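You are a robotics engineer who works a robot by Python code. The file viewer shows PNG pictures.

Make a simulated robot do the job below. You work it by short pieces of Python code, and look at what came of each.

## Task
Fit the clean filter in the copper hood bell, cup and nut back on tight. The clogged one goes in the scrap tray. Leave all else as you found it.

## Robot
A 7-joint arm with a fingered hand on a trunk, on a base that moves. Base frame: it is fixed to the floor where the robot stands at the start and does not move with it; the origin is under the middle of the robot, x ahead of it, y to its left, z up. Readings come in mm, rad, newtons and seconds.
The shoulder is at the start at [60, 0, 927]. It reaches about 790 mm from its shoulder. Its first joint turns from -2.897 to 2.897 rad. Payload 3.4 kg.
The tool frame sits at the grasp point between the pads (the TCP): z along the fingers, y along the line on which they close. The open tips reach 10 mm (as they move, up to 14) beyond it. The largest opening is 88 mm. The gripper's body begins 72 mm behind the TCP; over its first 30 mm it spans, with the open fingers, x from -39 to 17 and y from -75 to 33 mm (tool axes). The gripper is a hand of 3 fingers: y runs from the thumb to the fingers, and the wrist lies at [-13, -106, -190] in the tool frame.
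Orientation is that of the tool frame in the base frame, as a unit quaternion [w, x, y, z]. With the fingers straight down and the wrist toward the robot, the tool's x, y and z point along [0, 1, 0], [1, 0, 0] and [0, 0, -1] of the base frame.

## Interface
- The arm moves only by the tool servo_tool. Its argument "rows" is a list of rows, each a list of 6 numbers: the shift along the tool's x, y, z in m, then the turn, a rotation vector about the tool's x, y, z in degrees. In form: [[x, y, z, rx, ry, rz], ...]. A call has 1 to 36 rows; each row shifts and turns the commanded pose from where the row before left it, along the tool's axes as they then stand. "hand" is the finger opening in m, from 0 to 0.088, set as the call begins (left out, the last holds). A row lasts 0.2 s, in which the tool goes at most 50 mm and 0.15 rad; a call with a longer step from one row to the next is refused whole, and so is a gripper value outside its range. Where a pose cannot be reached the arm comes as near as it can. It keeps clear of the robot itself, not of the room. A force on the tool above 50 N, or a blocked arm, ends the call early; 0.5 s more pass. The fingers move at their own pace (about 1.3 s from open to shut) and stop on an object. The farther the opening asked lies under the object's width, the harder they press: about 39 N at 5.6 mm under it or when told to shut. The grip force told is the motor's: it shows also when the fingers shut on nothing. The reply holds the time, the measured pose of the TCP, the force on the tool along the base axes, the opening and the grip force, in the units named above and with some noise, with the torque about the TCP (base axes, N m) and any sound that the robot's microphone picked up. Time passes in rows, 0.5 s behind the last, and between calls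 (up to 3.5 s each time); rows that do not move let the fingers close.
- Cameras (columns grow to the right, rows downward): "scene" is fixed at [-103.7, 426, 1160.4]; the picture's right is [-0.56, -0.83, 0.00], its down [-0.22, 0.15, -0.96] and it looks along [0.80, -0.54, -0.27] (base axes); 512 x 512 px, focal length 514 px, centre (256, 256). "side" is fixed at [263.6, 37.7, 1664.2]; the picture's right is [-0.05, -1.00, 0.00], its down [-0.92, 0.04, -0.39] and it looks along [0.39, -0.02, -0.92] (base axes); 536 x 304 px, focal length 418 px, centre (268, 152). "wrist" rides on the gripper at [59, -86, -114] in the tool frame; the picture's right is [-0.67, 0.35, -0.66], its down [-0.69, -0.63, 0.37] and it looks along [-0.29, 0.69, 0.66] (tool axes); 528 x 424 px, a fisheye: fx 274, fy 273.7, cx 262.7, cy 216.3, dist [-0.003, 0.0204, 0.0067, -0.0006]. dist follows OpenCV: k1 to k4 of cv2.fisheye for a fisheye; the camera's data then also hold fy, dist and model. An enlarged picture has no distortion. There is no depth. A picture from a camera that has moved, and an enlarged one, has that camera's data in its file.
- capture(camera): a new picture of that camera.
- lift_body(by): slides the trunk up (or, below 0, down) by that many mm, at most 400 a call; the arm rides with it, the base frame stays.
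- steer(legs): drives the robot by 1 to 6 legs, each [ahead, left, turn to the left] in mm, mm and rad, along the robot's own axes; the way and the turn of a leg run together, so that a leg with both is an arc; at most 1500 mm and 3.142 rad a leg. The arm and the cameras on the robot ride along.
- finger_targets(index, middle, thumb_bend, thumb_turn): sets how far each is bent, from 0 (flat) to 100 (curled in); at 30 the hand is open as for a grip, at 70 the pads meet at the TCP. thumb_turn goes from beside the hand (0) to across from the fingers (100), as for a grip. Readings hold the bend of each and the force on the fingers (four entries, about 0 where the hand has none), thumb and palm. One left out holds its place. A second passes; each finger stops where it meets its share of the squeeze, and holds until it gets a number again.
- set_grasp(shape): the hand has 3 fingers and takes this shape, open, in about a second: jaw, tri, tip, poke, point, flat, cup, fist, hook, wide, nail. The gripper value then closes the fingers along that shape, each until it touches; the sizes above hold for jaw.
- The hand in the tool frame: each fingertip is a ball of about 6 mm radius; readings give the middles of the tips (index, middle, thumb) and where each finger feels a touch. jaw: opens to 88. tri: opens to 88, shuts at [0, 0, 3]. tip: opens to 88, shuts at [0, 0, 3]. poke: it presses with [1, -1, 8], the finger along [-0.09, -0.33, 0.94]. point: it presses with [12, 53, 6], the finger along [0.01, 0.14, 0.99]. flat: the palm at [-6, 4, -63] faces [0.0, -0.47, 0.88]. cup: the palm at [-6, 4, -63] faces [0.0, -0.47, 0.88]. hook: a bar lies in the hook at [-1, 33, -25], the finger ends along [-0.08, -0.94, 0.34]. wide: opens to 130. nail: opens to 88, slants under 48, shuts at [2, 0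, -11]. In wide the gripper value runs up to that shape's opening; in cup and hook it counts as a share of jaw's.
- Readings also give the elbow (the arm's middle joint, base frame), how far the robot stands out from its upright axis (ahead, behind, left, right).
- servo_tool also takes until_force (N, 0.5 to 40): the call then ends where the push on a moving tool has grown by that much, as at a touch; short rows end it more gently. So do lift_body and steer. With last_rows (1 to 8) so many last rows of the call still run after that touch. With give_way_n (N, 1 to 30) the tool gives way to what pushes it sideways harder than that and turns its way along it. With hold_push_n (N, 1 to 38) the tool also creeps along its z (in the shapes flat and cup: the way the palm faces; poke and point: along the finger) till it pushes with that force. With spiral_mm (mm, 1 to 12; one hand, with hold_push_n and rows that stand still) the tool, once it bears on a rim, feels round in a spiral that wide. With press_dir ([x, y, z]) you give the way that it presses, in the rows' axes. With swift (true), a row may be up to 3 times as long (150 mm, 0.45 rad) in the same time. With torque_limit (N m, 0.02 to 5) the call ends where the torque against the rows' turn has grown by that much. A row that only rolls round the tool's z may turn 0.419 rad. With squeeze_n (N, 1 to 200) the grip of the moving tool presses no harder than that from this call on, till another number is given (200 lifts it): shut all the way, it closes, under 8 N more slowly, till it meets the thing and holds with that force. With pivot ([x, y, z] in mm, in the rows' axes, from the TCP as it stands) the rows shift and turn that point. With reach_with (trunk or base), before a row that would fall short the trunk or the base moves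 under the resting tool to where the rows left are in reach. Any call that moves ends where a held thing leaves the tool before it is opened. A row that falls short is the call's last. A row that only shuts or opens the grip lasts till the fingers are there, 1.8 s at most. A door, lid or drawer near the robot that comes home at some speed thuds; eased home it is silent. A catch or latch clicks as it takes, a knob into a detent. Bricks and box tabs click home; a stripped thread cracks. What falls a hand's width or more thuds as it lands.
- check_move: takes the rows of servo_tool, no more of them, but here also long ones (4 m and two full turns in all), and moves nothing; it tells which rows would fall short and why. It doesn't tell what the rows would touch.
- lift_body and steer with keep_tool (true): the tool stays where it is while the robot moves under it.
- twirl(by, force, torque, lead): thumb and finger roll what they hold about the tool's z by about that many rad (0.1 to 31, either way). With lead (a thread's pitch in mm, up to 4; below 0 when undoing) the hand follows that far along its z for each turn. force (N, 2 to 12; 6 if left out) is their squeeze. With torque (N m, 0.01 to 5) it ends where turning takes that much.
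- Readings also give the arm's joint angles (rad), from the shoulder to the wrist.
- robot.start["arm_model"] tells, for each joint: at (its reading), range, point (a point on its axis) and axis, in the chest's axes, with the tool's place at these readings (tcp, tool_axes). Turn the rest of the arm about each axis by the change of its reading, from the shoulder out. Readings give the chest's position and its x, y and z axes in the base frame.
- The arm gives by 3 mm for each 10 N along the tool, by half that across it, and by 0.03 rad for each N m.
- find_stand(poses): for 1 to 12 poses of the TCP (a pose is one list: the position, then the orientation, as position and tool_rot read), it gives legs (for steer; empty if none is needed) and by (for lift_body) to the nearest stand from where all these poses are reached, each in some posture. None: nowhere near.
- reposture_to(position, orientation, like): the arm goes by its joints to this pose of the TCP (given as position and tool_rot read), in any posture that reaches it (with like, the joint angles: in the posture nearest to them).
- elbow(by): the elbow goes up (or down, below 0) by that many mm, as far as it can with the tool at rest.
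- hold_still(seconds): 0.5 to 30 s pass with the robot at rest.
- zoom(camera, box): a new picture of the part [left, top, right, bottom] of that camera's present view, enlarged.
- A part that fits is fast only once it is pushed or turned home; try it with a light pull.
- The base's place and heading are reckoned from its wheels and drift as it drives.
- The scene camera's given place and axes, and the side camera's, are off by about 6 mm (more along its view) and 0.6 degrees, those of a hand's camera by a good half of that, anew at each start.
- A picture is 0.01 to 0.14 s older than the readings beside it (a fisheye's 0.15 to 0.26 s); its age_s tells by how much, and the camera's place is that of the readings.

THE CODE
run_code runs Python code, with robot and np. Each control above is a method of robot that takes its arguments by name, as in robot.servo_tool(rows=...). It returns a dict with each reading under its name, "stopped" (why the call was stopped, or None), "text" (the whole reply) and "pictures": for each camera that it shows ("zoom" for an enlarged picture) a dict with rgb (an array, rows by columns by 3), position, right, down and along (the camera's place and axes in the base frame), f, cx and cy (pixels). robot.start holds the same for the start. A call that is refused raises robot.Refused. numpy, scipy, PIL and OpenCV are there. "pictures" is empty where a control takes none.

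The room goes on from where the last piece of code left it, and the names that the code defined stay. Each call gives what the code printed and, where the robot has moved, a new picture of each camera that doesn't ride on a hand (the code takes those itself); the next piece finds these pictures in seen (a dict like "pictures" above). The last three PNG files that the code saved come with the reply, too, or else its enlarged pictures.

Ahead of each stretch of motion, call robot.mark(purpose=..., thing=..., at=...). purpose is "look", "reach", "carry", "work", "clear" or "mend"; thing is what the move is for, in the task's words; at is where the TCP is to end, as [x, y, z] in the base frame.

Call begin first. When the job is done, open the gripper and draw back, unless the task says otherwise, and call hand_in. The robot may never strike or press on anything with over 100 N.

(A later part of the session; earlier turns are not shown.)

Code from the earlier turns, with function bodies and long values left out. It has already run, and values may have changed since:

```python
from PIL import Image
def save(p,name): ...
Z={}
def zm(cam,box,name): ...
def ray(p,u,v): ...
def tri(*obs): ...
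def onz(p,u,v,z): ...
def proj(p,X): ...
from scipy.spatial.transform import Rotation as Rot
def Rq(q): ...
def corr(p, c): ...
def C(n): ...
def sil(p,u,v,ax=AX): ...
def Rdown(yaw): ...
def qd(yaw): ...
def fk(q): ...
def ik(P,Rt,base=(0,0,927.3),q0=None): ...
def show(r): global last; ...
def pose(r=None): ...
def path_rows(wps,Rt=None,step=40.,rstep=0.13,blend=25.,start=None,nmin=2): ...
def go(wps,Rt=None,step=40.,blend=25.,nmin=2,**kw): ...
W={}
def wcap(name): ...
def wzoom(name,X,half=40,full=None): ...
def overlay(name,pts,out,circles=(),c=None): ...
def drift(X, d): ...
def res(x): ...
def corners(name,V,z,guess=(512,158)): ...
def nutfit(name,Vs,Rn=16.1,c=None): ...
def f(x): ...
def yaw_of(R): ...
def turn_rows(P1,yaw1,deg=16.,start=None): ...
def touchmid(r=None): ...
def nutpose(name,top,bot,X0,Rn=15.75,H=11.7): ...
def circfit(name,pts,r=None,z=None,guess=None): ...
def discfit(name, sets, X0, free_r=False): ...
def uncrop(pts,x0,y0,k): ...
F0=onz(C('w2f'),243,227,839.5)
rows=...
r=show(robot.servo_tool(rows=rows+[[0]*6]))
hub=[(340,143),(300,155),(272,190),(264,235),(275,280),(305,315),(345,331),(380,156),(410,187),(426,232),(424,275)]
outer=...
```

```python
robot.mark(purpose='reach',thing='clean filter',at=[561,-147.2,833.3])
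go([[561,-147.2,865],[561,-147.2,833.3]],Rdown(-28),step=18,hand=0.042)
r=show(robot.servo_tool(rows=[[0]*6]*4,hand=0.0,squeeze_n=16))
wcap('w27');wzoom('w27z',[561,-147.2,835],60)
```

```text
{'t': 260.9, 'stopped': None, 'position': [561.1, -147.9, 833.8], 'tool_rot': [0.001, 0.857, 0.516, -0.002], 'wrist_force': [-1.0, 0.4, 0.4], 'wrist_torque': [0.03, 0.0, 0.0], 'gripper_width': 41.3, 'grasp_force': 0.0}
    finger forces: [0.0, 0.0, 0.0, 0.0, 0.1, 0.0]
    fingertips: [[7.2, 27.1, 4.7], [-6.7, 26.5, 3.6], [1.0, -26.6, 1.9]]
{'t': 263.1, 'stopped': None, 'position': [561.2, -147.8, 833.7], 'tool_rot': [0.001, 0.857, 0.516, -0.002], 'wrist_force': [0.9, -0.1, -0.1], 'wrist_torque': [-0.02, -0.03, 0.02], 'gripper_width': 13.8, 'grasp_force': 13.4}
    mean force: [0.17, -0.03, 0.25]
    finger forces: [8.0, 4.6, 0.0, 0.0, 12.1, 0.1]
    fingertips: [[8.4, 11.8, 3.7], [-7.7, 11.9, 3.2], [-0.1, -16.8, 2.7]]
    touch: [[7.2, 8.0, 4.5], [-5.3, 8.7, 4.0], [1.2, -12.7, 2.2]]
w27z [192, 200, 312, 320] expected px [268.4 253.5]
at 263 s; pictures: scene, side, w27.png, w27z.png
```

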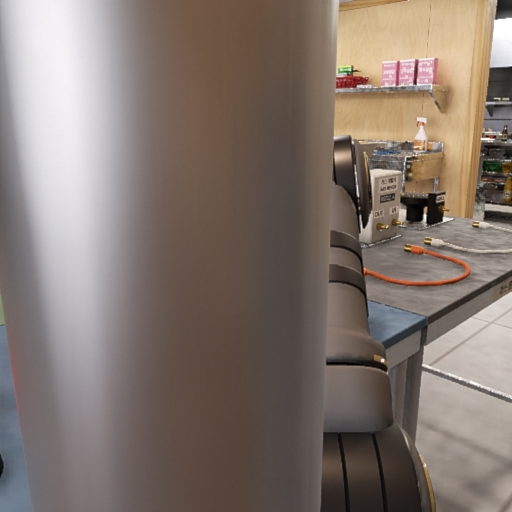

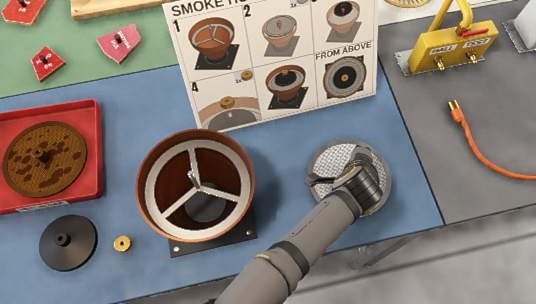

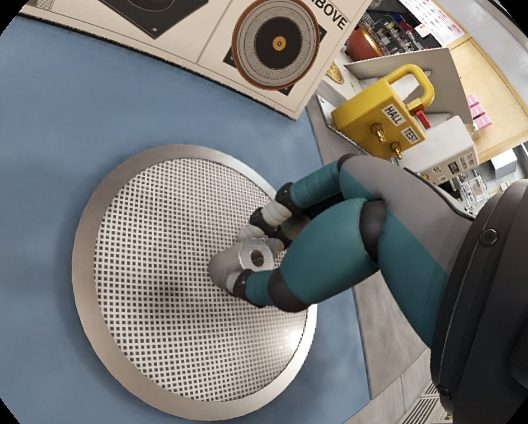

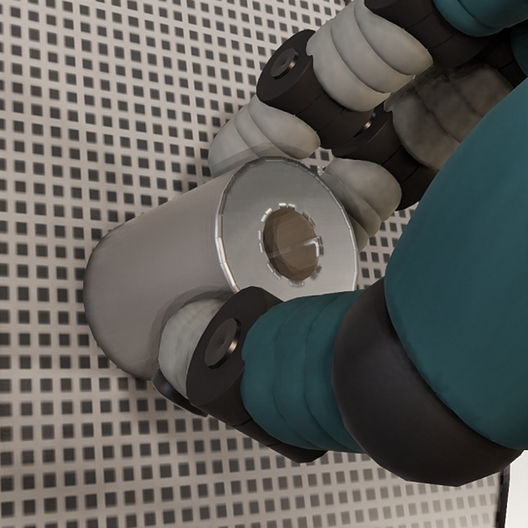

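```python
NEW_PICK=pose()
robot.mark(purpose='carry',thing='clean filter',at=[511.5,160.6,966])
go([[558,-140,960],[535,-30,1064],[511.8,160.6,1060]],Rdown(0),step=32,blend=80)
r=show(robot.hold_still(seconds=0.5))
wcap('w28');wzoom('w28z',[511.5,160.6,1050],60)
im=Image.fromarray(Z['w28']['rgb']).crop((50,130,330,424)).resize((1120,1176),Image.BICUBIC);im.save('a.png')
```

```text
{'t': 267.1, 'stopped': None, 'position': [510.9, 162.3, 1060.0], 'tool_rot': [0.001, 0.708, 0.706, 0.0], 'wrist_force': [0.1, 0.1, -1.3], 'wrist_torque': [0.02, -0.03, 0.0], 'gripper_width': 13.5, 'grasp_force': 16.2}
    finger forces: [9.5, 5.4, 0.0, 0.0, 14.7, 0.0]
    fingertips: [[8.4, 11.8, 3.7], [-8.2, 10.7, 2.3], [1.3, -16.3, 1.7]]
    touch: [[7.7, 9.0, 4.3], [-5.2, 8.4, 3.9], [1.6, -11.9, 1.7]]
{'t': 267.6, 'stopped': None, 'position': [510.9, 162.2, 1060.0], 'tool_rot': [0.0, 0.708, 0.706, 0.0], 'wrist_force': [0.6, 0.4, -1.8], 'wrist_torque': [0.01, -0.03, 0.01], 'gripper_width': 13.5, 'grasp_force': 16.0}
    mean force: [-0.14, -0.29, -1.21]
    finger forces: [9.4, 5.4, 0.1, 0.0, 14.7, 0.1]
    fingertips: [[8.4, 11.8, 3.7], [-8.2, 10.7, 2.3], [1.3, -16.3, 1.7]]
    touch: [[7.1, 8.6, 4.2], [-5.0, 7.3, 3.4], [1.7, -12.4, 1.2]]
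w28z [181, 206, 301, 326] expected px [275.8 249.9]
at 268 s; pictures: scene, side, w28.png, w28z.png, a.png
```

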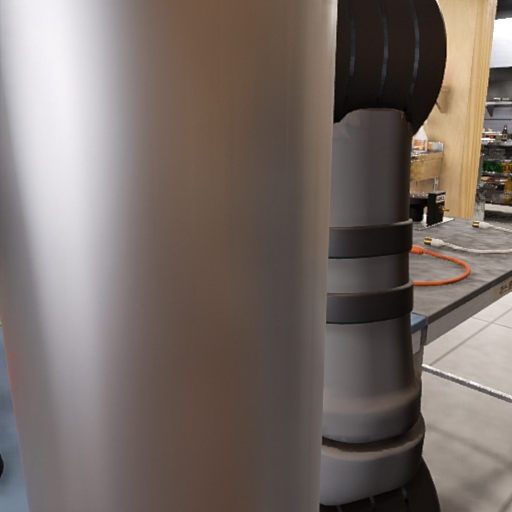

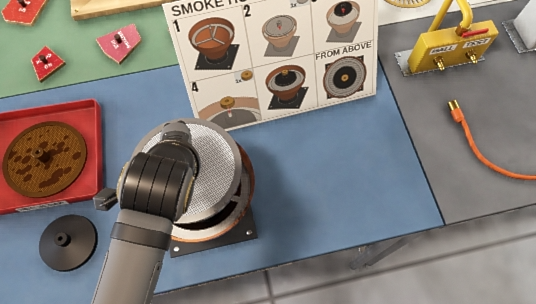

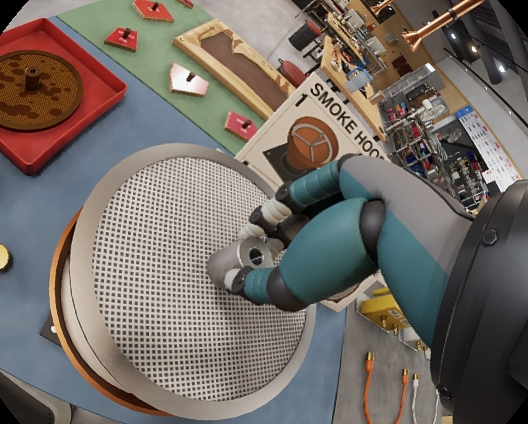

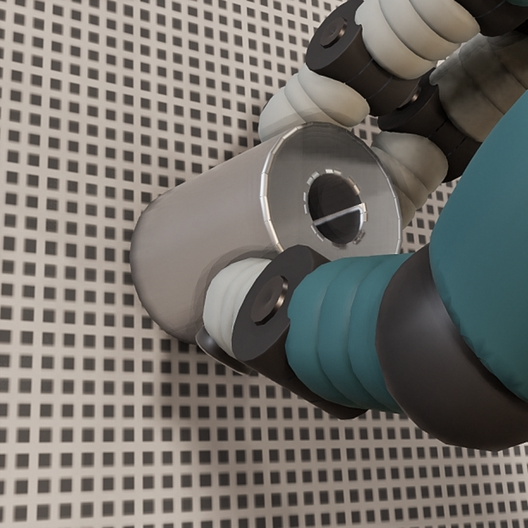

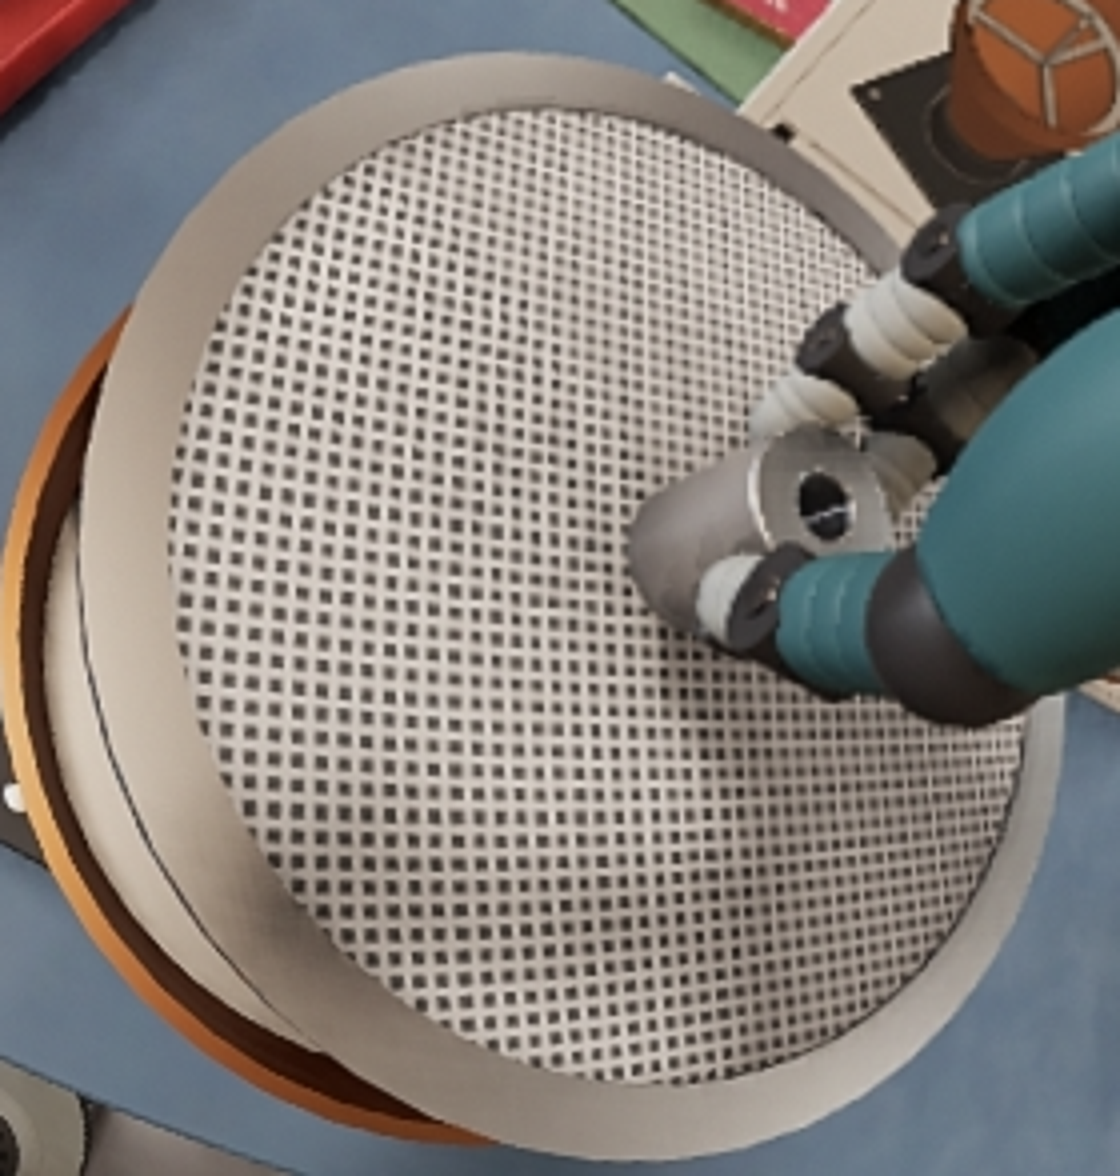

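```python
from scipy.ndimage import map_coordinates,gaussian_filter
def edgefit(name,c0,ax0,rad,angs,win=3.0,iters=2,draw=None):
    p=C(name);img=gaussian_filter(Z[name]['rgb'].astype(float),(0.6,0.6,0));c,ax=np.array(c0,float),np.array(ax0,float);P,R=W[name]
    for it in range(iters):
        e1=R[:,1]-ax*(R[:,1]@ax);e1/=np.linalg.norm(e1);e2=np.cross(ax,e1);pts=[]
        for a in np.radians(angs):
            dv=np.cos(a)*e1+np.sin(a)*e2;u=proj(p,c+rad*dv);t=proj(p,c+rad*(np.cos(a+.01)*e1+np.sin(a+.01)*e2))-u
            n=np.array([t[1],-t[0]])/np.linalg.norm(t);s=np.arange(-win,win+.01,.25);q=u+s[:,None]*n
            if q.min()<1 or q[:,1].max()>img.shape[0]-2 or q[:,0].max()>img.shape[1]-2: continue
            v=np.array([map_coordinates(img[...,k],[q[:,1],q[:,0]],order=1) for k in range(3)]).T
            g=np.linalg.norm(np.gradient(v,axis=0),axis=1);w=np.clip(g-0.6*g.max(),0,None);pts.append(u+n*(w@s)/w.sum())
        if it<iters-1:
            import io,contextlib
            with contextlib.redirect_stdout(io.StringIO()): c,ax=discfit(name,[(pts,rad,0)],c)
        else: c,ax=discfit(name,[(pts,rad,0)],c)
    return c,ax
outer=uncrop([(520,52),(370,82),(240,155),(135,300),(82,480),(95,690),(170,870),(300,1030),(480,1133),(660,1160),(820,1118),(970,985),(1045,820),(1062,715),(890,245),(760,125),(640,67)],50,130,4)
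c28,a28=discfit('w28',[(outer,90.3,0)],[512,160,1036])
angs=list(range(10,120,5))+list(range(200,270,5))
c28,a28=edgefit('w28',c28,a28,90.3,angs,win=2.5)
P,R=W['w27'];c27,a27=edgefit('w27',P+R@(W['w28'][1].T@(c28-W['w28'][0])),[0,0,1],90.3,angs,win=4,iters=3)
for n,uv in (('w27z',(292,244)),('w28z',(335,208))):
    P,R=W[n];X=onz(C(n),*uv,P[2]+6.6);print(n,X,(R.T@(X-P)).round(1))
```

```text
w28 centre [ 510.8  164.2 1036.8] tool [ 2.  -0.1 23.2] axis [ 0.023 -0.019  1.   ] rms 0.52
w28 centre [ 510.5  164.  1037. ] tool [ 1.8 -0.4 23. ] axis [ 0.01  -0.013  1.   ] rms 0.42
w27 centre [ 560.5 -145.5  811.3] tool [ 1.8 -1.7 22.4] axis [-0. -0.  1.] rms 0.12
w27z [ 560.8 -146.8  840.3] [ 0.7 -0.8 -6.6]
w28z [ 511.1  163.6 1066.6] [ 1.4  0.2 -6.6]
at 268 s; pictures: none, as the robot has not moved
```

```python
robot.mark(purpose='carry',thing='clean filter',at=[512,158.7,966])
rows=[[-0.002,0.0006,0.004,0,0,0],[-0.0015,0.0005,0.005,0,0,0]]+[[0,0,0.004,0,0,0]]*6+[[0,0,0.005,0,0,0]]*12+[[0,0,0.003,0,0,0]]*4
r=show(robot.servo_tool(rows=rows,until_force=4))
wcap('w29');wzoom('w29z',pose()[0],60)
```

```text
{'t': 272.9, 'stopped': "stopped in row 24: the force on the tool changed by as much as was asked; the commanded pose now lies on the row's line, as far along as the tool got", 'position': [512.8, 159.4, 963.2], 'tool_rot': [0.0, 0.708, 0.706, 0.0], 'wrist_force': [-1.3, -0.4, 0.0], 'wrist_torque': [0.0, 0.01, 0.01], 'gripper_width': 11.8, 'grasp_force': 16.2}
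    finger forces: [9.9, 6.8, 0.1, 0.0, 15.9, 0.0]
    fingertips: [[8.4, 11.8, 3.7], [-7.2, 11.3, 3.1], [1.1, -15.8, 3.0]]
    touch: [[6.8, 9.4, 3.8], [-3.8, 9.0, 4.9], [0.7, -13.3, 3.0]]
    stopped in row 24: the force on the tool changed by as much as was asked; the commanded pose now lies on the row's line, as far along as the tool got
w29z [186, 199, 306, 319] expected px [270.7 251.2]
at 273 s; pictures: scene, side, w29.png, w29z.png
```

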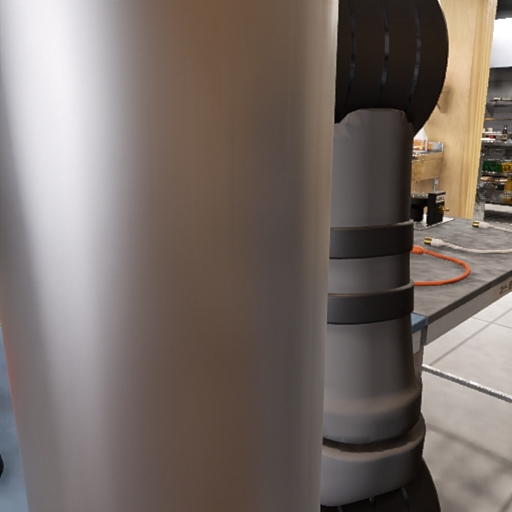

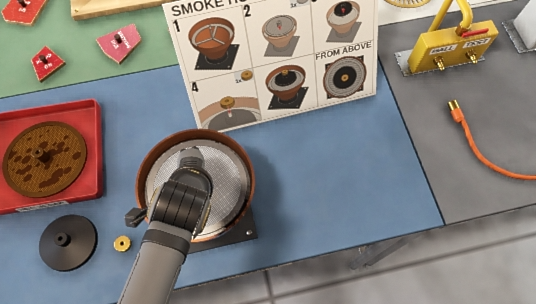

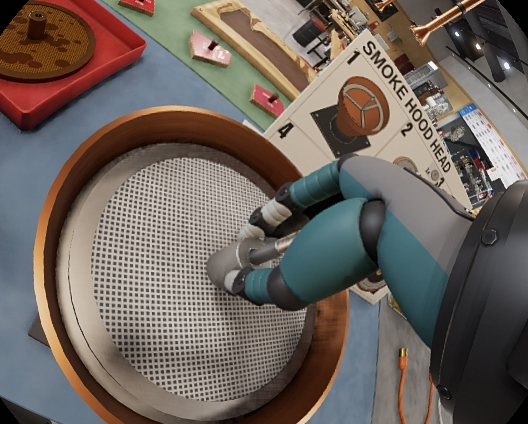

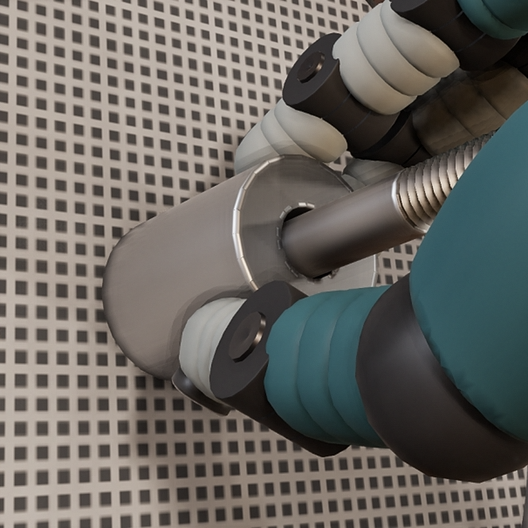

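```python
robot.mark(purpose='clear',thing='clean filter',at=[512.5,159.5,1035])
r=show(robot.servo_tool(rows=[[0]*6]*3+[[0,0,-d/1000,0,0,0] for d in (5,14,22,22,12)],hand=0.046))
wzoom('w30z',[511.3,160.5,985],50)
robot.mark(purpose='reach',thing='cup',at=[447.7,445.2,839.5])
go([[490,270,1045],[447.7,445.2,1000],[447.7,445.2,882]],Rdown(15),step=42,blend=70)
wzoom('w31z',[447.7,445.2,840],45)
zm('side',[135,125,260,245],'t_new')
```

```text
{'t': 276.0, 'stopped': None, 'position': [511.6, 157.6, 1037.1], 'tool_rot': [0.0, 0.708, 0.706, -0.001], 'wrist_force': [0.3, 0.4, 0.7], 'wrist_torque': [-0.01, -0.03, -0.02], 'gripper_width': 45.2, 'grasp_force': 0.0}
    finger forces: [0.1, 0.1, 0.0, 0.0, 0.1, 0.1]
    fingertips: [[7.0, 29.1, 3.7], [-6.9, 28.5, 2.2], [0.3, -30.0, 2.1]]
w30z [148, 227, 248, 327] expected px [290.  242.2]
{'t': 278.9, 'stopped': None, 'position': [449.9, 448.3, 882.4], 'tool_rot': [0.001, 0.608, 0.794, 0.002], 'wrist_force': [0.5, 0.4, 1.2], 'wrist_torque': [0.0, -0.03, 0.03], 'gripper_width': 45.2, 'grasp_force': 0.1}
    finger forces: [0.0, 0.0, 0.1, 0.1, 0.0, 0.1]
    fingertips: [[7.0, 29.1, 3.7], [-6.9, 28.5, 2.2], [0.3, -30.0, 2.1]]
w31z [163, 234, 253, 324] expected px [283.4 246.7]
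at 279 s; pictures: scene, side, w30z.png, w31z.png, t_new.png
```

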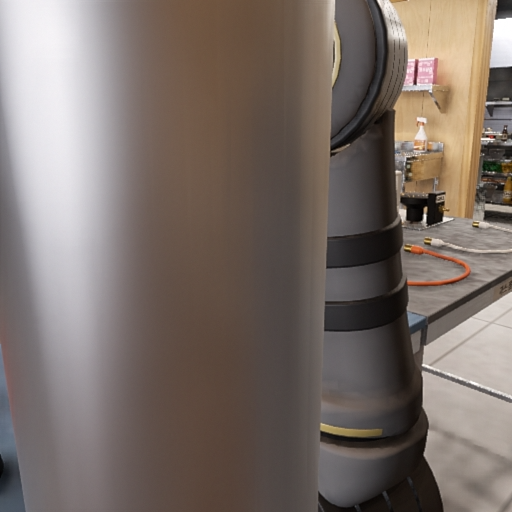

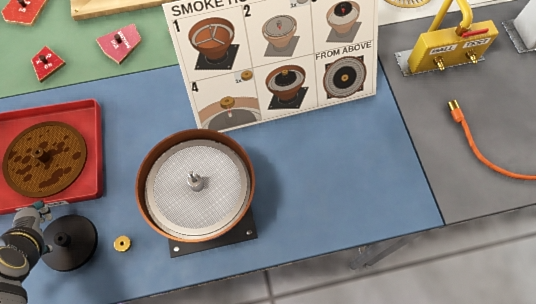

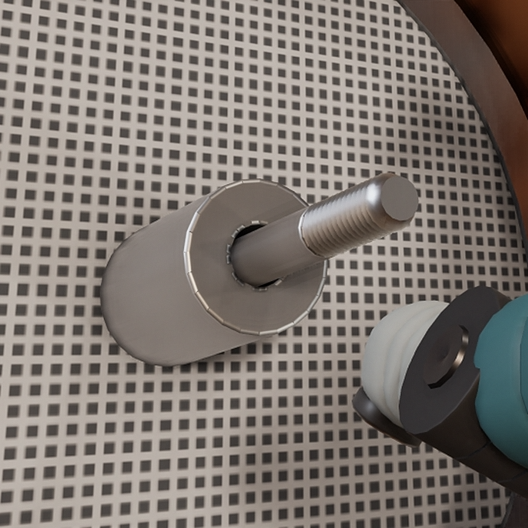

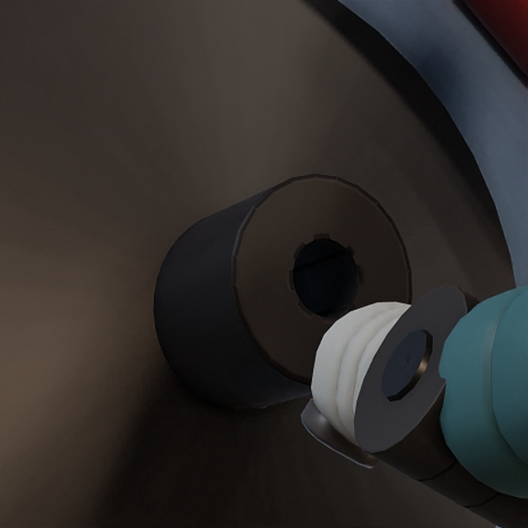

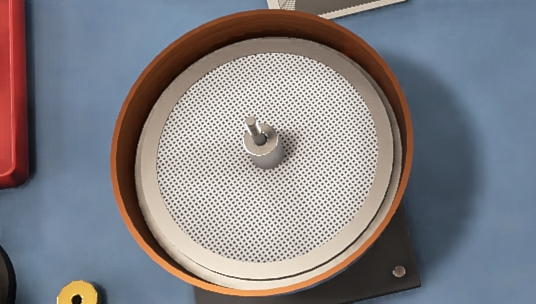

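```python
hub=[(256,180),(218,189),(193,215),(184,256),(194,295),(222,324),(263,335),(298,322),(320,297),(328,265),(295,193)]
print(circfit('w30z',hub,r=11.9,guess=972)[0],onz(C('w30z'),399,198,1011.3))
hub=[(319,174),(278,186),(246,217),(233,262),(241,315),(268,360),(305,383),(360,188),(395,222),(411,268)]
print(circfit('w31z',hub,r=12.9,guess=845)[0],circfit('w31z',hub,z=845)[0])
z=wzoom('w32z',[447.7,445.2,840],45);print(z['position'],Z['w31z']['position'])
```

```text
[511.66 160.25 974.66] [ 512.7  159.3 1011.3]
[447.75 439.45 843.91] [447.06 439.71  12.81]
w32z [163, 234, 253, 324] expected px [283.4 246.7]
[351.2 481.  995.1] [351.2 481.  995.1]
at 279 s; pictures: w32z.png
```

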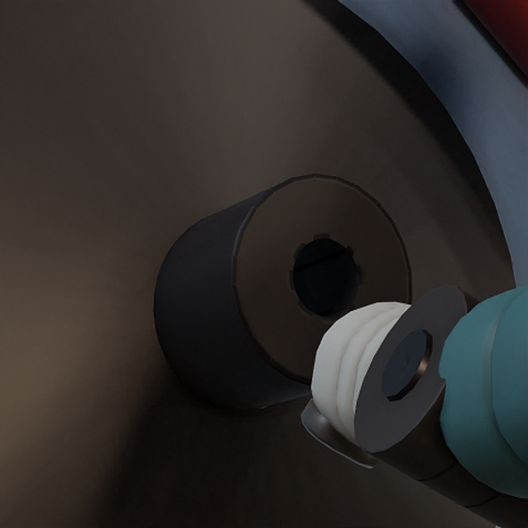

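```python
go([[448,442.5,868],[448,442.5,839.5]],Rdown(15),step=16,hand=0.044)
wzoom('w33z',[447.7,443,840],55)
```

```text
{'t': 280.6, 'stopped': None, 'position': [448.2, 440.6, 840.9], 'tool_rot': [0.0, 0.607, 0.795, 0.001], 'wrist_force': [0.5, -0.1, -0.3], 'wrist_torque': [-0.03, 0.02, 0.03], 'gripper_width': 44.0, 'grasp_force': 0.0}
    finger forces: [0.1, 0.0, 0.0, 0.0, 0.0, 0.0]
    fingertips: [[7.1, 27.4, 2.7], [-6.7, 28.2, 3.2], [0.0, -28.9, 2.0]]
w33z [189, 200, 299, 310] expected px [274.  255.4]
at 281 s; pictures: scene, side, w33z.png
```

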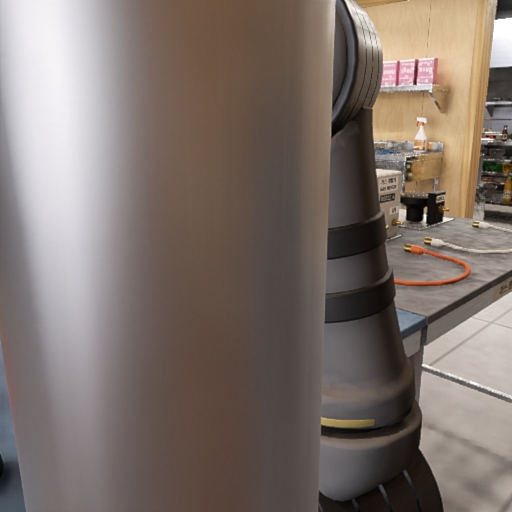

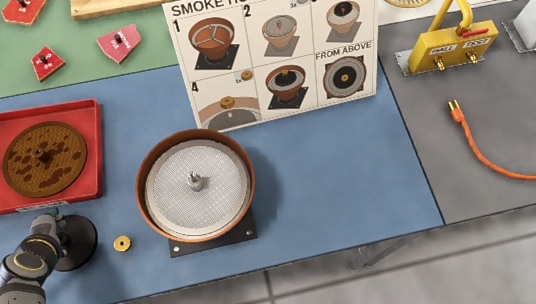

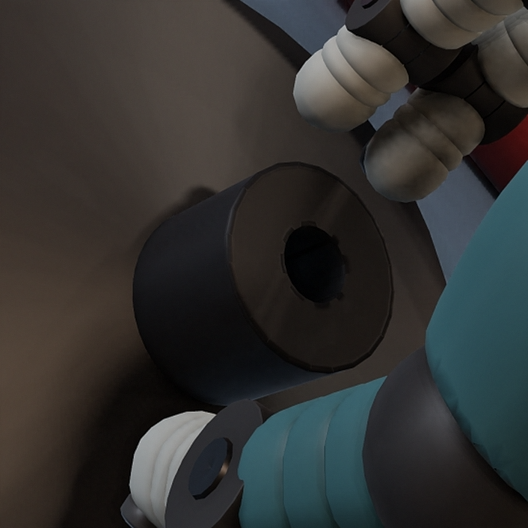

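```python
hub=[(295,162),(258,173),(234,208),(229,255),(243,305),(275,350),(325,371),(365,355),(390,310),(391,265),(372,212),(335,175)]
a=circfit('w33z',hub,r=12.9,guess=845)[0];b=circfit('w33z',hub,z=845)[0];print(a,b)
P,R=pose();d=R.T@(np.array([b[0],b[1],P[2]])-P);print(d)
dx,dy=float(d[0]-0.5),float(d[1]+0.3)
if abs(dx)<4 and abs(dy)<4:
    r=show(robot.servo_tool(rows=[[dx/1000,dy/1000,0.001,0,0,0]]+[[0]*6]*6,hand=0.0,squeeze_n=15))
    wcap('w34');wzoom('w34z',pose()[0],55)
```

```text
[448.22 439.98 844.8 ] [448.04 440.03  12.88]
[-0.50771062 -0.30451391 -0.00110002]
{'t': 282.6, 'stopped': None, 'position': [448.5, 438.9, 839.1], 'tool_rot': [0.0, 0.61, 0.792, 0.003], 'wrist_force': [0.3, 0.3, 0.5], 'wrist_torque': [-0.01, -0.02, 0.0], 'gripper_width': 19.4, 'grasp_force': 12.2}
    mean force: [0.1, -0.04, 0.32]
    finger forces: [4.1, 5.5, 0.0, 0.0, 9.4, 0.0]
    fingertips: [[7.2, 14.1, 3.3], [-6.6, 13.7, 3.0], [-0.1, -16.7, 2.1]]
    touch: [[5.2, 11.5, 2.6], [-7.2, 10.6, 3.1], [-0.7, -12.6, 2.0]]
w34z [193, 206, 303, 316] expected px [272.1 251.4]
at 283 s; pictures: scene, side, w34.png, w34z.png
```

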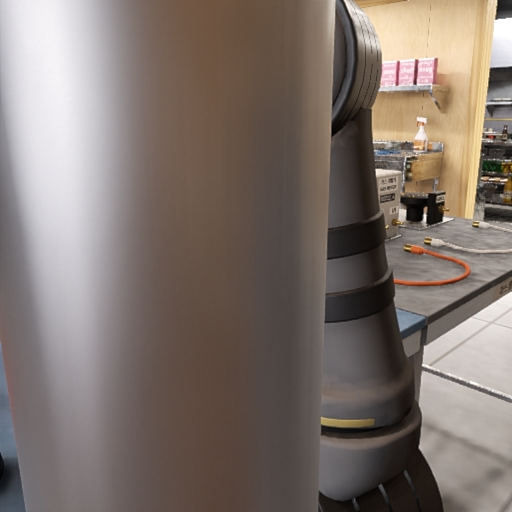

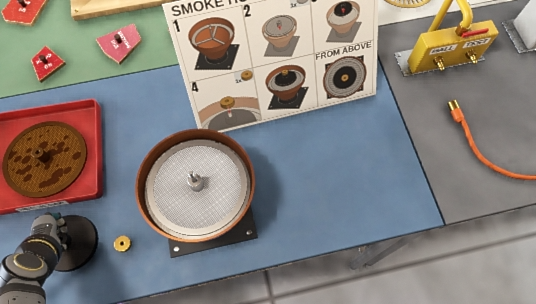

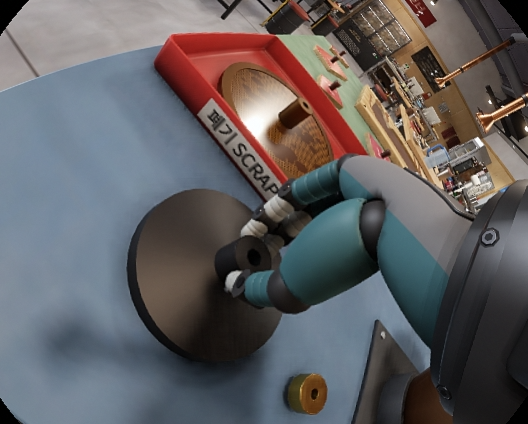

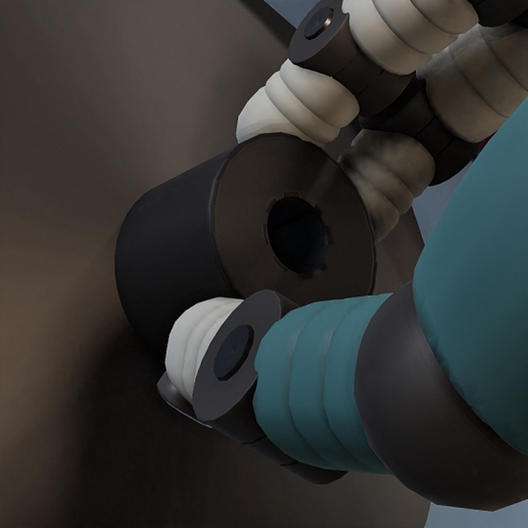

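```python
robot.mark(purpose='carry',thing='cup',at=[511.5,160.5,992])
go([[449,436,1000],[485,290,1066],[511.6,160.0,1062]],Rdown(0),step=34,blend=80)
r=show(robot.servo_tool(rows=[[0,0,0.006,0,0,0],[0,0,0.008,0,0,0],[0,0,0.004,0,0,0],[0]*6,[0]*6]))
wcap('w35');wzoom('w35z',pose()[0],55)
o=Image.new('RGB',(1200,600))
for i,n in enumerate(['w34','w35']): o.paste(Image.fromarray(Z[n]['rgb']).crop((110,175,310,375)).resize((600,600),Image.BICUBIC),(600*i,0))
o.save('a.png')
```

```text
{'t': 286.3, 'stopped': None, 'position': [512.2, 160.7, 1063.1], 'tool_rot': [0.002, 0.705, 0.709, -0.003], 'wrist_force': [0.1, 1.1, -0.9], 'wrist_torque': [-0.02, 0.01, 0.0], 'gripper_width': 17.9, 'grasp_force': 14.3}
    finger forces: [5.3, 7.4, 0.0, 0.0, 12.5, 0.0]
    fingertips: [[7.7, 13.8, 2.8], [-6.6, 13.7, 3.0], [0.4, -15.4, 1.5]]
    touch: [[6.1, 10.9, 2.4], [-7.0, 9.9, 3.1], [-0.1, -13.3, 1.6]]
{'t': 287.6, 'stopped': None, 'position': [511.3, 160.4, 1045.7], 'tool_rot': [0.003, 0.705, 0.709, -0.003], 'wrist_force': [-0.5, -1.2, -0.9], 'wrist_torque': [-0.04, 0.0, 0.0], 'gripper_width': 18.4, 'grasp_force': 15.0}
    mean force: [-0.07, -0.13, -0.7]
    finger forces: [5.3, 8.4, 0.1, 0.1, 13.5, 0.1]
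    fingertips: [[7.5, 12.7, 3.1], [-6.6, 13.7, 3.0], [-1.1, -15.8, 1.9]]
    touch: [[5.5, 10.4, 3.8], [-6.9, 11.2, 3.2], [-0.5, -12.6, 2.4]]
w35z [195, 207, 305, 317] expected px [268.6 250.9]
at 288 s; pictures: scene, side, w35.png, w35z.png, a.png
```

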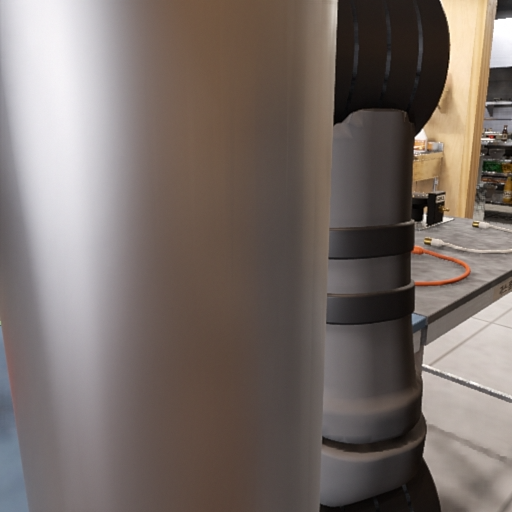

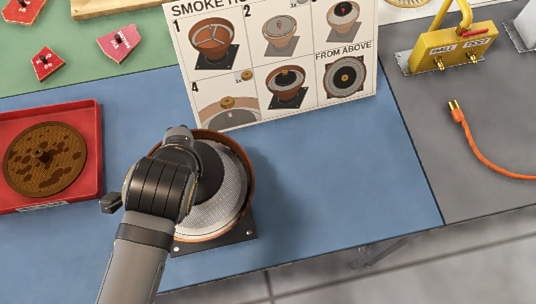

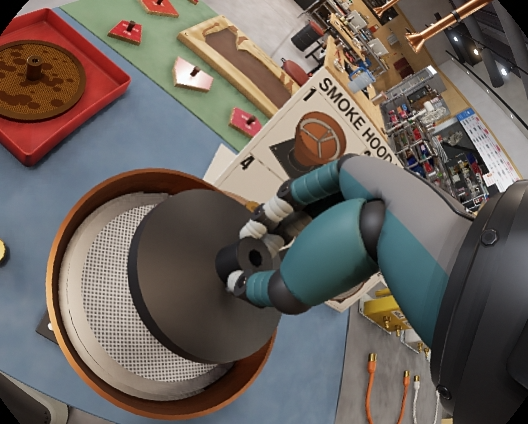

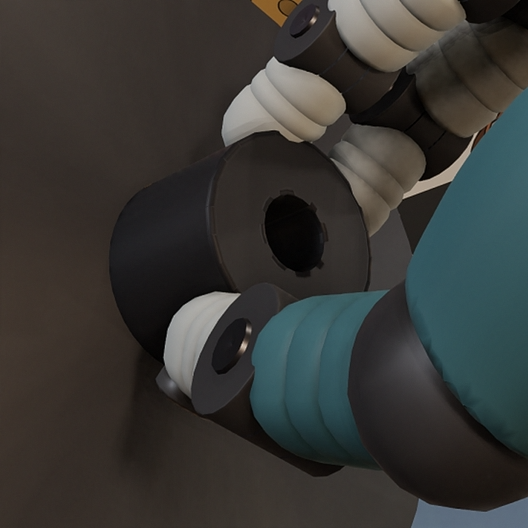

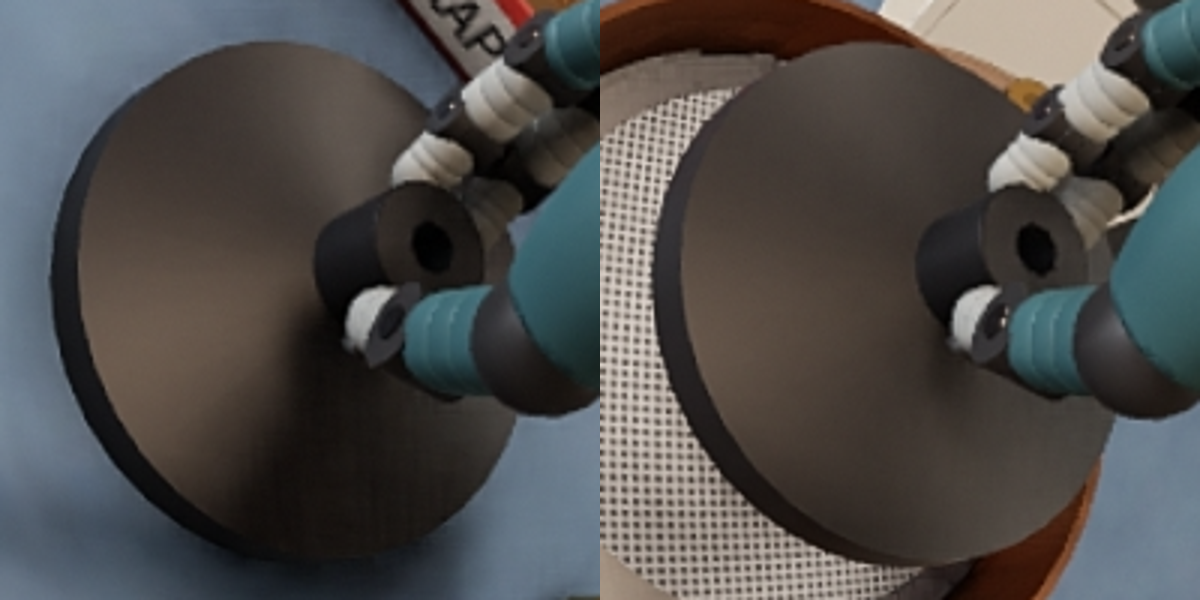

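```python
P,R=pose()
X=onz(C('w35z'),295,233,P[2]+5.8);print(X,R.T@(X-P),onz(C('w34z'),298,235,845))
STUD=np.array([511.5,160.4,1011.3])
d=R.T@np.array([STUD[0]-X[0],STUD[1]-X[1],0]);print(d)
if np.linalg.norm(d)<4:
    down=R.T@np.array([0,0,-1.])
    rows=[list((d+down*3)/1000)+[0,0,0]]+[list(down*0.004)+[0,0,0]]*11+[list(down*0.0025)+[0,0,0]]*5
    r=show(robot.servo_tool(rows=[[float(v) for v in q] for q in rows],until_force=4))
    wzoom('w36z',pose()[0],55)
```

```text
[ 511.5  161.3 1051.5] [ 0.84960089  0.20494937 -5.80742405] [448.2 439.6 845. ]
[-0.89995319 -0.00509181  0.00763771]
{'t': 291.6, 'stopped': "stopped in row 17: the force on the tool changed by as much as was asked; the commanded pose now lies on the row's line, as far along as the tool got", 'position': [511.5, 160.8, 992.2], 'tool_rot': [0.003, 0.705, 0.709, -0.003], 'wrist_force': [-1.1, -0.2, 1.8], 'wrist_torque': [0.02, -0.01, -0.01], 'gripper_width': 18.4, 'grasp_force': 15.4}
    finger forces: [5.8, 8.2, 0.0, 0.0, 13.8, 0.1]
    fingertips: [[7.5, 12.7, 3.1], [-6.6, 13.7, 3.0], [0.0, -15.4, 2.5]]
    touch: [[6.5, 9.9, 3.1], [-7.5, 11.2, 2.7], [-0.4, -12.8, 2.3]]
    stopped in row 17: the force on the tool changed by as much as was asked; the commanded pose now lies on the row's line, as far along as the tool got
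w36z [193, 207, 303, 317] expected px [271.3 251.6]
at 292 s; pictures: scene, side, w36z.png
```

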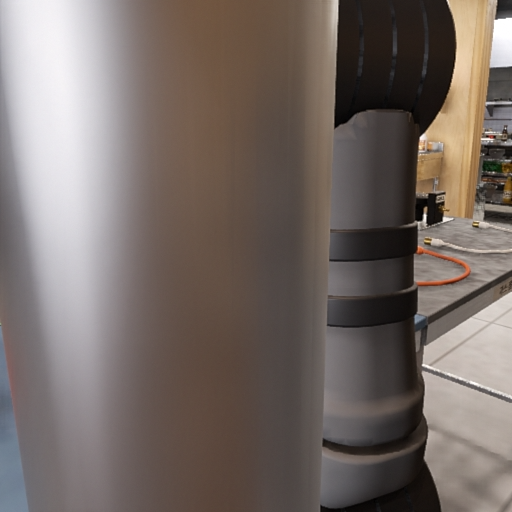

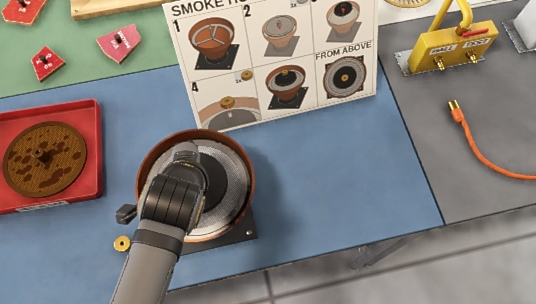

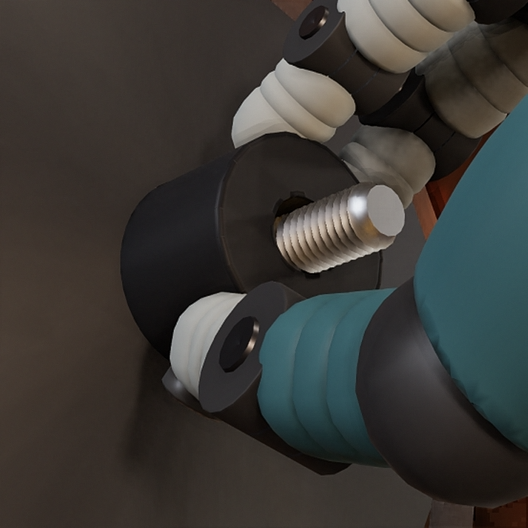

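```python
robot.mark(purpose='clear',thing='cup',at=[511.5,160.6,1040])
r=show(robot.servo_tool(rows=[[0]*6]*3+[[0,0,-d/1000,0,0,0] for d in (5,14,18,10)],hand=0.05))
robot.mark(purpose='reach',thing='nut',at=[437,327.5,815])
go([[438,328,1040],[437,327.5,856]],Rdown(10),step=38,blend=60)
r=show(robot.servo_tool(rows=[[0,0,0.004,0,0,0],[0,0,0.003,0,0,0],[0]*6]))
wzoom('w37z',[437,327.5,819],45)
zm('side',[170,155,220,195],'t_stud2')
```

```text
{'t': 294.8, 'stopped': None, 'position': [512.5, 161.1, 1036.5], 'tool_rot': [0.002, 0.705, 0.709, -0.003], 'wrist_force': [0.5, 0.2, 0.6], 'wrist_torque': [0.02, 0.02, -0.03], 'gripper_width': 48.7, 'grasp_force': 0.1}
    finger forces: [0.1, 0.1, 0.0, 0.1, 0.1, 0.0]
    fingertips: [[8.5, 30.5, 3.4], [-7.7, 30.7, 3.2], [0.5, -31.6, 2.6]]
{'t': 297.6, 'stopped': None, 'position': [435.1, 326.8, 859.2], 'tool_rot': [-0.003, 0.644, 0.765, 0.0], 'wrist_force': [0.3, -0.4, 0.0], 'wrist_torque': [-0.01, 0.01, -0.03], 'gripper_width': 48.7, 'grasp_force': 0.0}
    finger forces: [0.0, 0.0, 0.0, 0.0, 0.0, 0.0]
    fingertips: [[8.5, 30.5, 3.4], [-7.7, 30.7, 3.2], [0.5, -31.6, 2.6]]
{'t': 298.4, 'stopped': None, 'position': [435.4, 328.0, 849.8], 'tool_rot': [-0.003, 0.643, 0.766, 0.0], 'wrist_force': [-0.6, 0.5, -0.3], 'wrist_torque': [0.0, 0.01, 0.0], 'gripper_width': 48.7, 'grasp_force': 0.1}
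    finger forces: [0.0, 0.0, 0.0, 0.1, 0.1, 0.0]
    fingertips: [[8.5, 30.5, 3.4], [-7.7, 30.7, 3.2], [0.5, -31.6, 2.6]]
w37z [174, 228, 264, 318] expected px [282.  246.6]
at 298 s; pictures: scene, side, w37z.png, t_stud2.png
```

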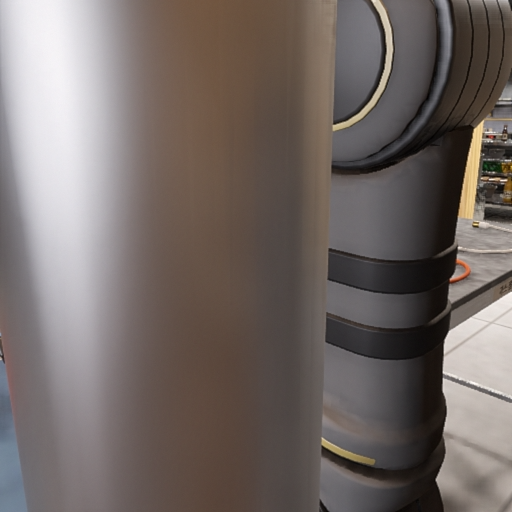

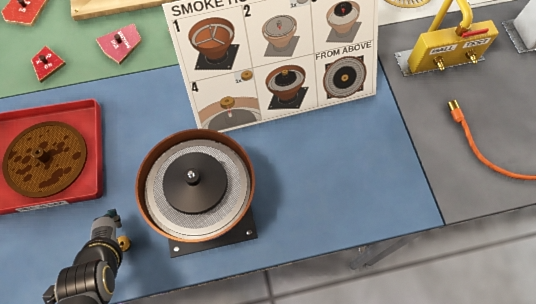

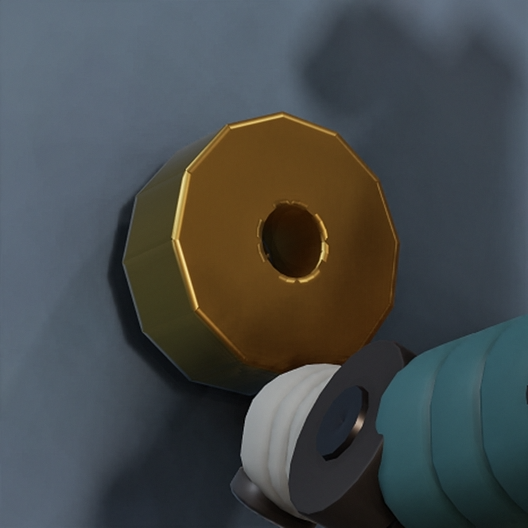

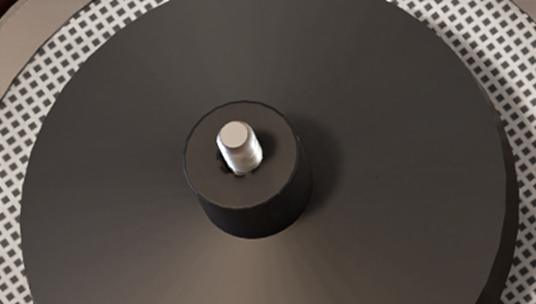

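```python
X,ax=nutpose('w37z',[(283,113),(229,124),(187,170),(173,239),(196,310),(336,133),(378,181),(398,243),(392,306)],[(137,195),(123,262),(143,333),(189,381)],onz(C('w37z'),293,242,819))
Xn=onz(C('w37z'),293,242,819.5);print(Xn)
tgt=[(X[0]+Xn[0])/2+0.3,(X[1]+Xn[1])/2-0.3,815.6]
robot.mark(purpose='reach',thing='nut',at=[float(v) for v in tgt])
go([[tgt[0],tgt[1],838],tgt],Rdown(10),step=14,hand=0.046)
r=show(robot.servo_tool(rows=[[0]*6]*5,hand=0.0,squeeze_n=12))
wzoom('w38z',pose()[0],55)
```

```text
w37z top [437.5 327.4 820.8] tool [-1.1  2.1 29. ] axis [ 0.019 -0.009  1.   ] axis in tool [-0.007  0.013 -1.   ] rms 0.8
[438.2 327.  819.5]
{'t': 299.8, 'stopped': None, 'position': [440.2, 326.9, 817.5], 'tool_rot': [0.002, 0.644, 0.765, 0.0], 'wrist_force': [-0.2, -0.3, 0.5], 'wrist_torque': [0.0, -0.04, -0.01], 'gripper_width': 45.1, 'grasp_force': 0.1}
    finger forces: [0.0, 0.0, 0.0, 0.1, 0.1, 0.0]
    fingertips: [[6.5, 28.8, 2.8], [-7.3, 29.1, 2.5], [0.2, -29.0, 1.3]]
{'t': 302.0, 'stopped': None, 'position': [440.2, 326.9, 817.3], 'tool_rot': [0.002, 0.644, 0.765, 0.0], 'wrist_force': [-0.6, 0.5, -0.9], 'wrist_torque': [-0.01, 0.02, 0.03], 'gripper_width': 25.4, 'grasp_force': 8.5}
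    mean force: [-0.09, -0.14, 0.03]
    finger forces: [3.7, 3.2, 0.1, 0.0, 7.0, 0.0]
    fingertips: [[6.8, 18.2, 2.6], [-7.4, 17.9, 3.3], [0.4, -20.8, 2.0]]
    touch: [[7.0, 14.1, 2.8], [-4.7, 14.3, 2.7], [-0.3, -16.4, 1.7]]
w38z [195, 206, 305, 316] expected px [271.4 251.3]
at 302 s; pictures: scene, side, w38z.png
```

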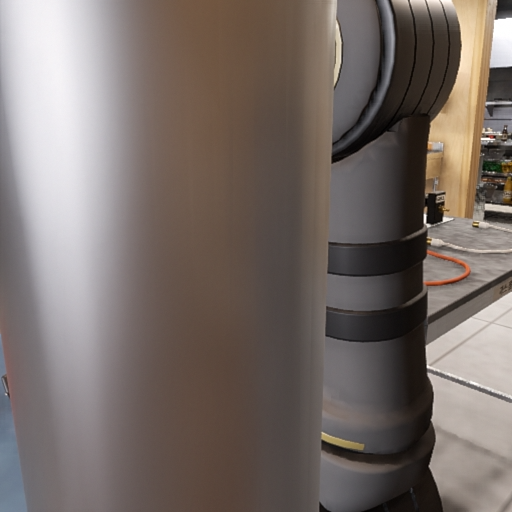

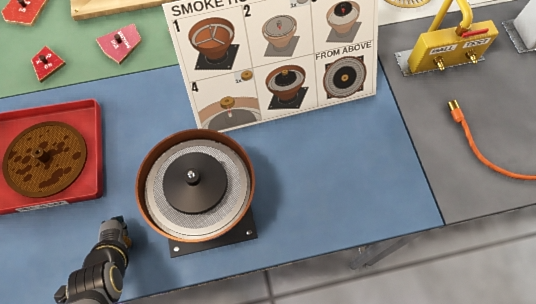

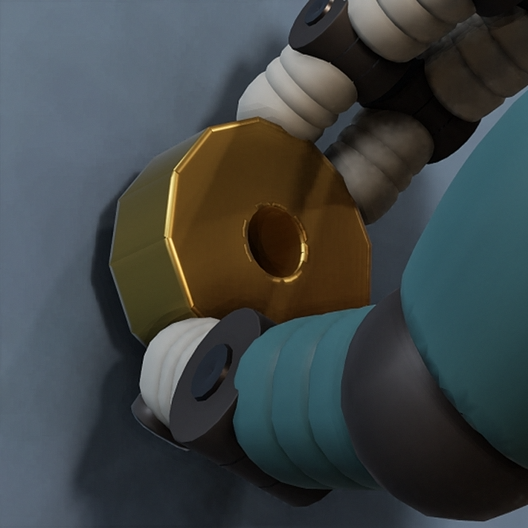

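```python
nutpose('w38z',[(258,118),(210,127),(175,171),(167,238),(187,304),(344,180),(369,240)],[(119,199),(109,265),(131,333)],onz(C('w38z'),276,242,820))
robot.mark(purpose='carry',thing='nut',at=[511.5,160.5,1020])
# turn mostly once the hand is above the bell's rim
r1=path_rows([[440,327,985]],Rdown(16),step=38)
st=(np.array([440,327,985.]),Rdown(16))
def chain(segs,start=None):
    rows=[];P,R=start or pose()
    for Pn,Rn in segs:
        rows.append([float(v) for v in np.r_[R.T@(np.array(Pn)-P)/1000,np.degrees(Rot.from_matrix(R.T@Rn).as_rotvec())]]);P,R=np.array(Pn,float),Rn
    return rows
segs=[([440,327,826],10),([440,327,850],10),([440,327,886],11),([440,327,925],13),([440,326,963],17),([442,321,998],22),([448,306,1026],29),([459,281,1044],36),([473,250,1050],43),([487,218,1050],50),([499,190,1049],57),([507,171,1046],63),([511,162,1042],68),([511.5,160.5,1038],72),([511.5,160.5,1038],72)]
rows=chain([(p,Rdown(y)) for p,y in segs]);print(robot.check_move(rows=rows)['text'])
r=show(robot.servo_tool(rows=rows+[[0]*6]))
wzoom('w39z',pose()[0]+[0,0,-10],60)
```

```text
w38z top [438.6 328.8 821. ] tool [ 2.2 -1.3 -3.7] axis [-0.006  0.004  1.   ] axis in tool [ 0.002 -0.003 -1.   ] rms 1.9
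every row is in reach
fingertips at the last pose, as now bent (base frame): [[510.0, 179.0, 1034.0], [523.0, 174.0, 1034.0], [505.0, 140.0, 1035.0]]
{'t': 305.3, 'stopped': None, 'position': [511.2, 159.4, 1037.1], 'tool_rot': [-0.002, 0.156, 0.988, 0.002], 'wrist_force': [0.5, 0.4, -0.6], 'wrist_torque': [-0.03, -0.01, -0.02], 'gripper_width': 25.4, 'grasp_force': 12.2}
    mean force: [-0.14, -0.05, -0.92]
    finger forces: [5.2, 3.8, 0.0, 0.1, 8.9, 0.0]
    fingertips: [[6.8, 18.2, 2.6], [-7.9, 17.7, 3.2], [0.3, -19.1, 2.4]]
    touch: [[6.8, 14.2, 3.2], [-5.2, 14.2, 3.1], [0.0, -14.9, 2.3]]
w39z [176, 203, 296, 323] expected px [278.7 248.9]
at 305 s; pictures: scene, side, w39z.png
```

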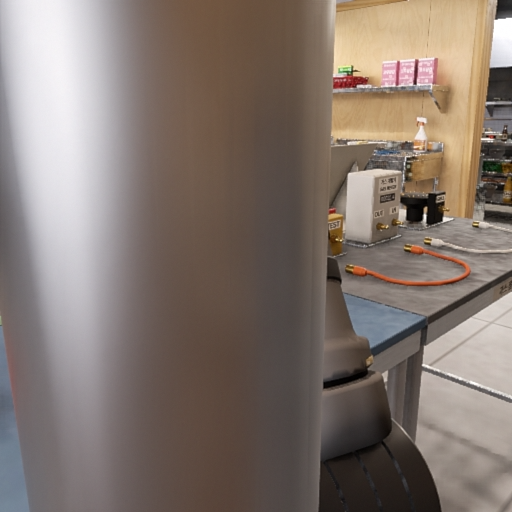

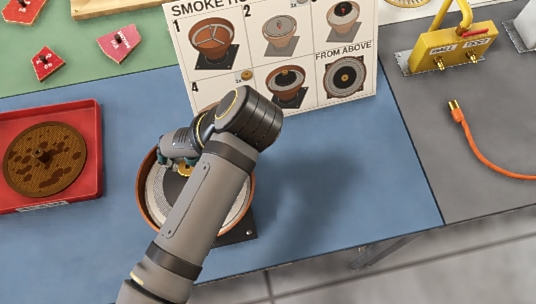

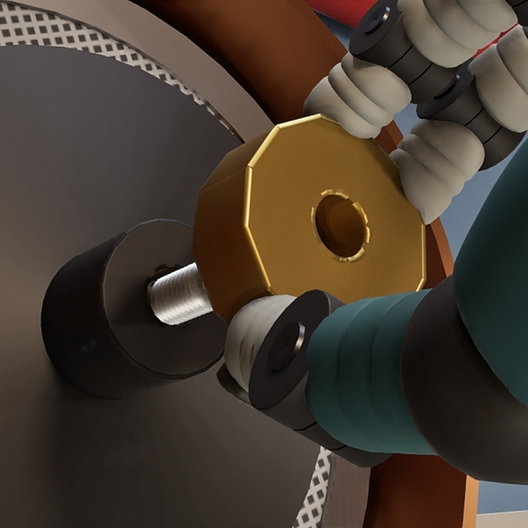

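```python
X,ax=nutpose('w39z',[(321,115),(277,125),(249,166),(246,228),(269,287),(400,172),(425,224),(425,279)],[(199,193),(192,252)],onz(C('w39z'),341,226,1041))
print(onz(C('w39z'),341,226,pose()[0][2]+3.5))
hub=[(160,219),(128,229),(108,259),(103,297),(114,337),(140,366),(178,378),(210,367),(190,225)]
print(circfit('w39z',hub,z=997.7)[0],circfit('w39z',hub,r=12.9,guess=997)[0])
print('stud base',onz(C('w39z'),166,299,997.7))
print(circfit('w12z',[(205,196),(170,207),(150,238),(146,280),(160,322),(190,352),(225,361)],z=997.7)[0])
```

```text
w39z top [ 511.1  158.8 1041.4] tool [-0.1 -0.5 -4.3] axis [0.006 0.019 1.   ] axis in tool [ 0.005  0.024 -1.   ] rms 0.9
[ 511.7  159.2 1040.6]
[511.92 159.6   12.7 ] [513.11 160.61 995.37]
stud base [510.7 158.6 997.7]
[512.81 161.73  13.01]
at 305 s; pictures: none, as the robot has not moved
```

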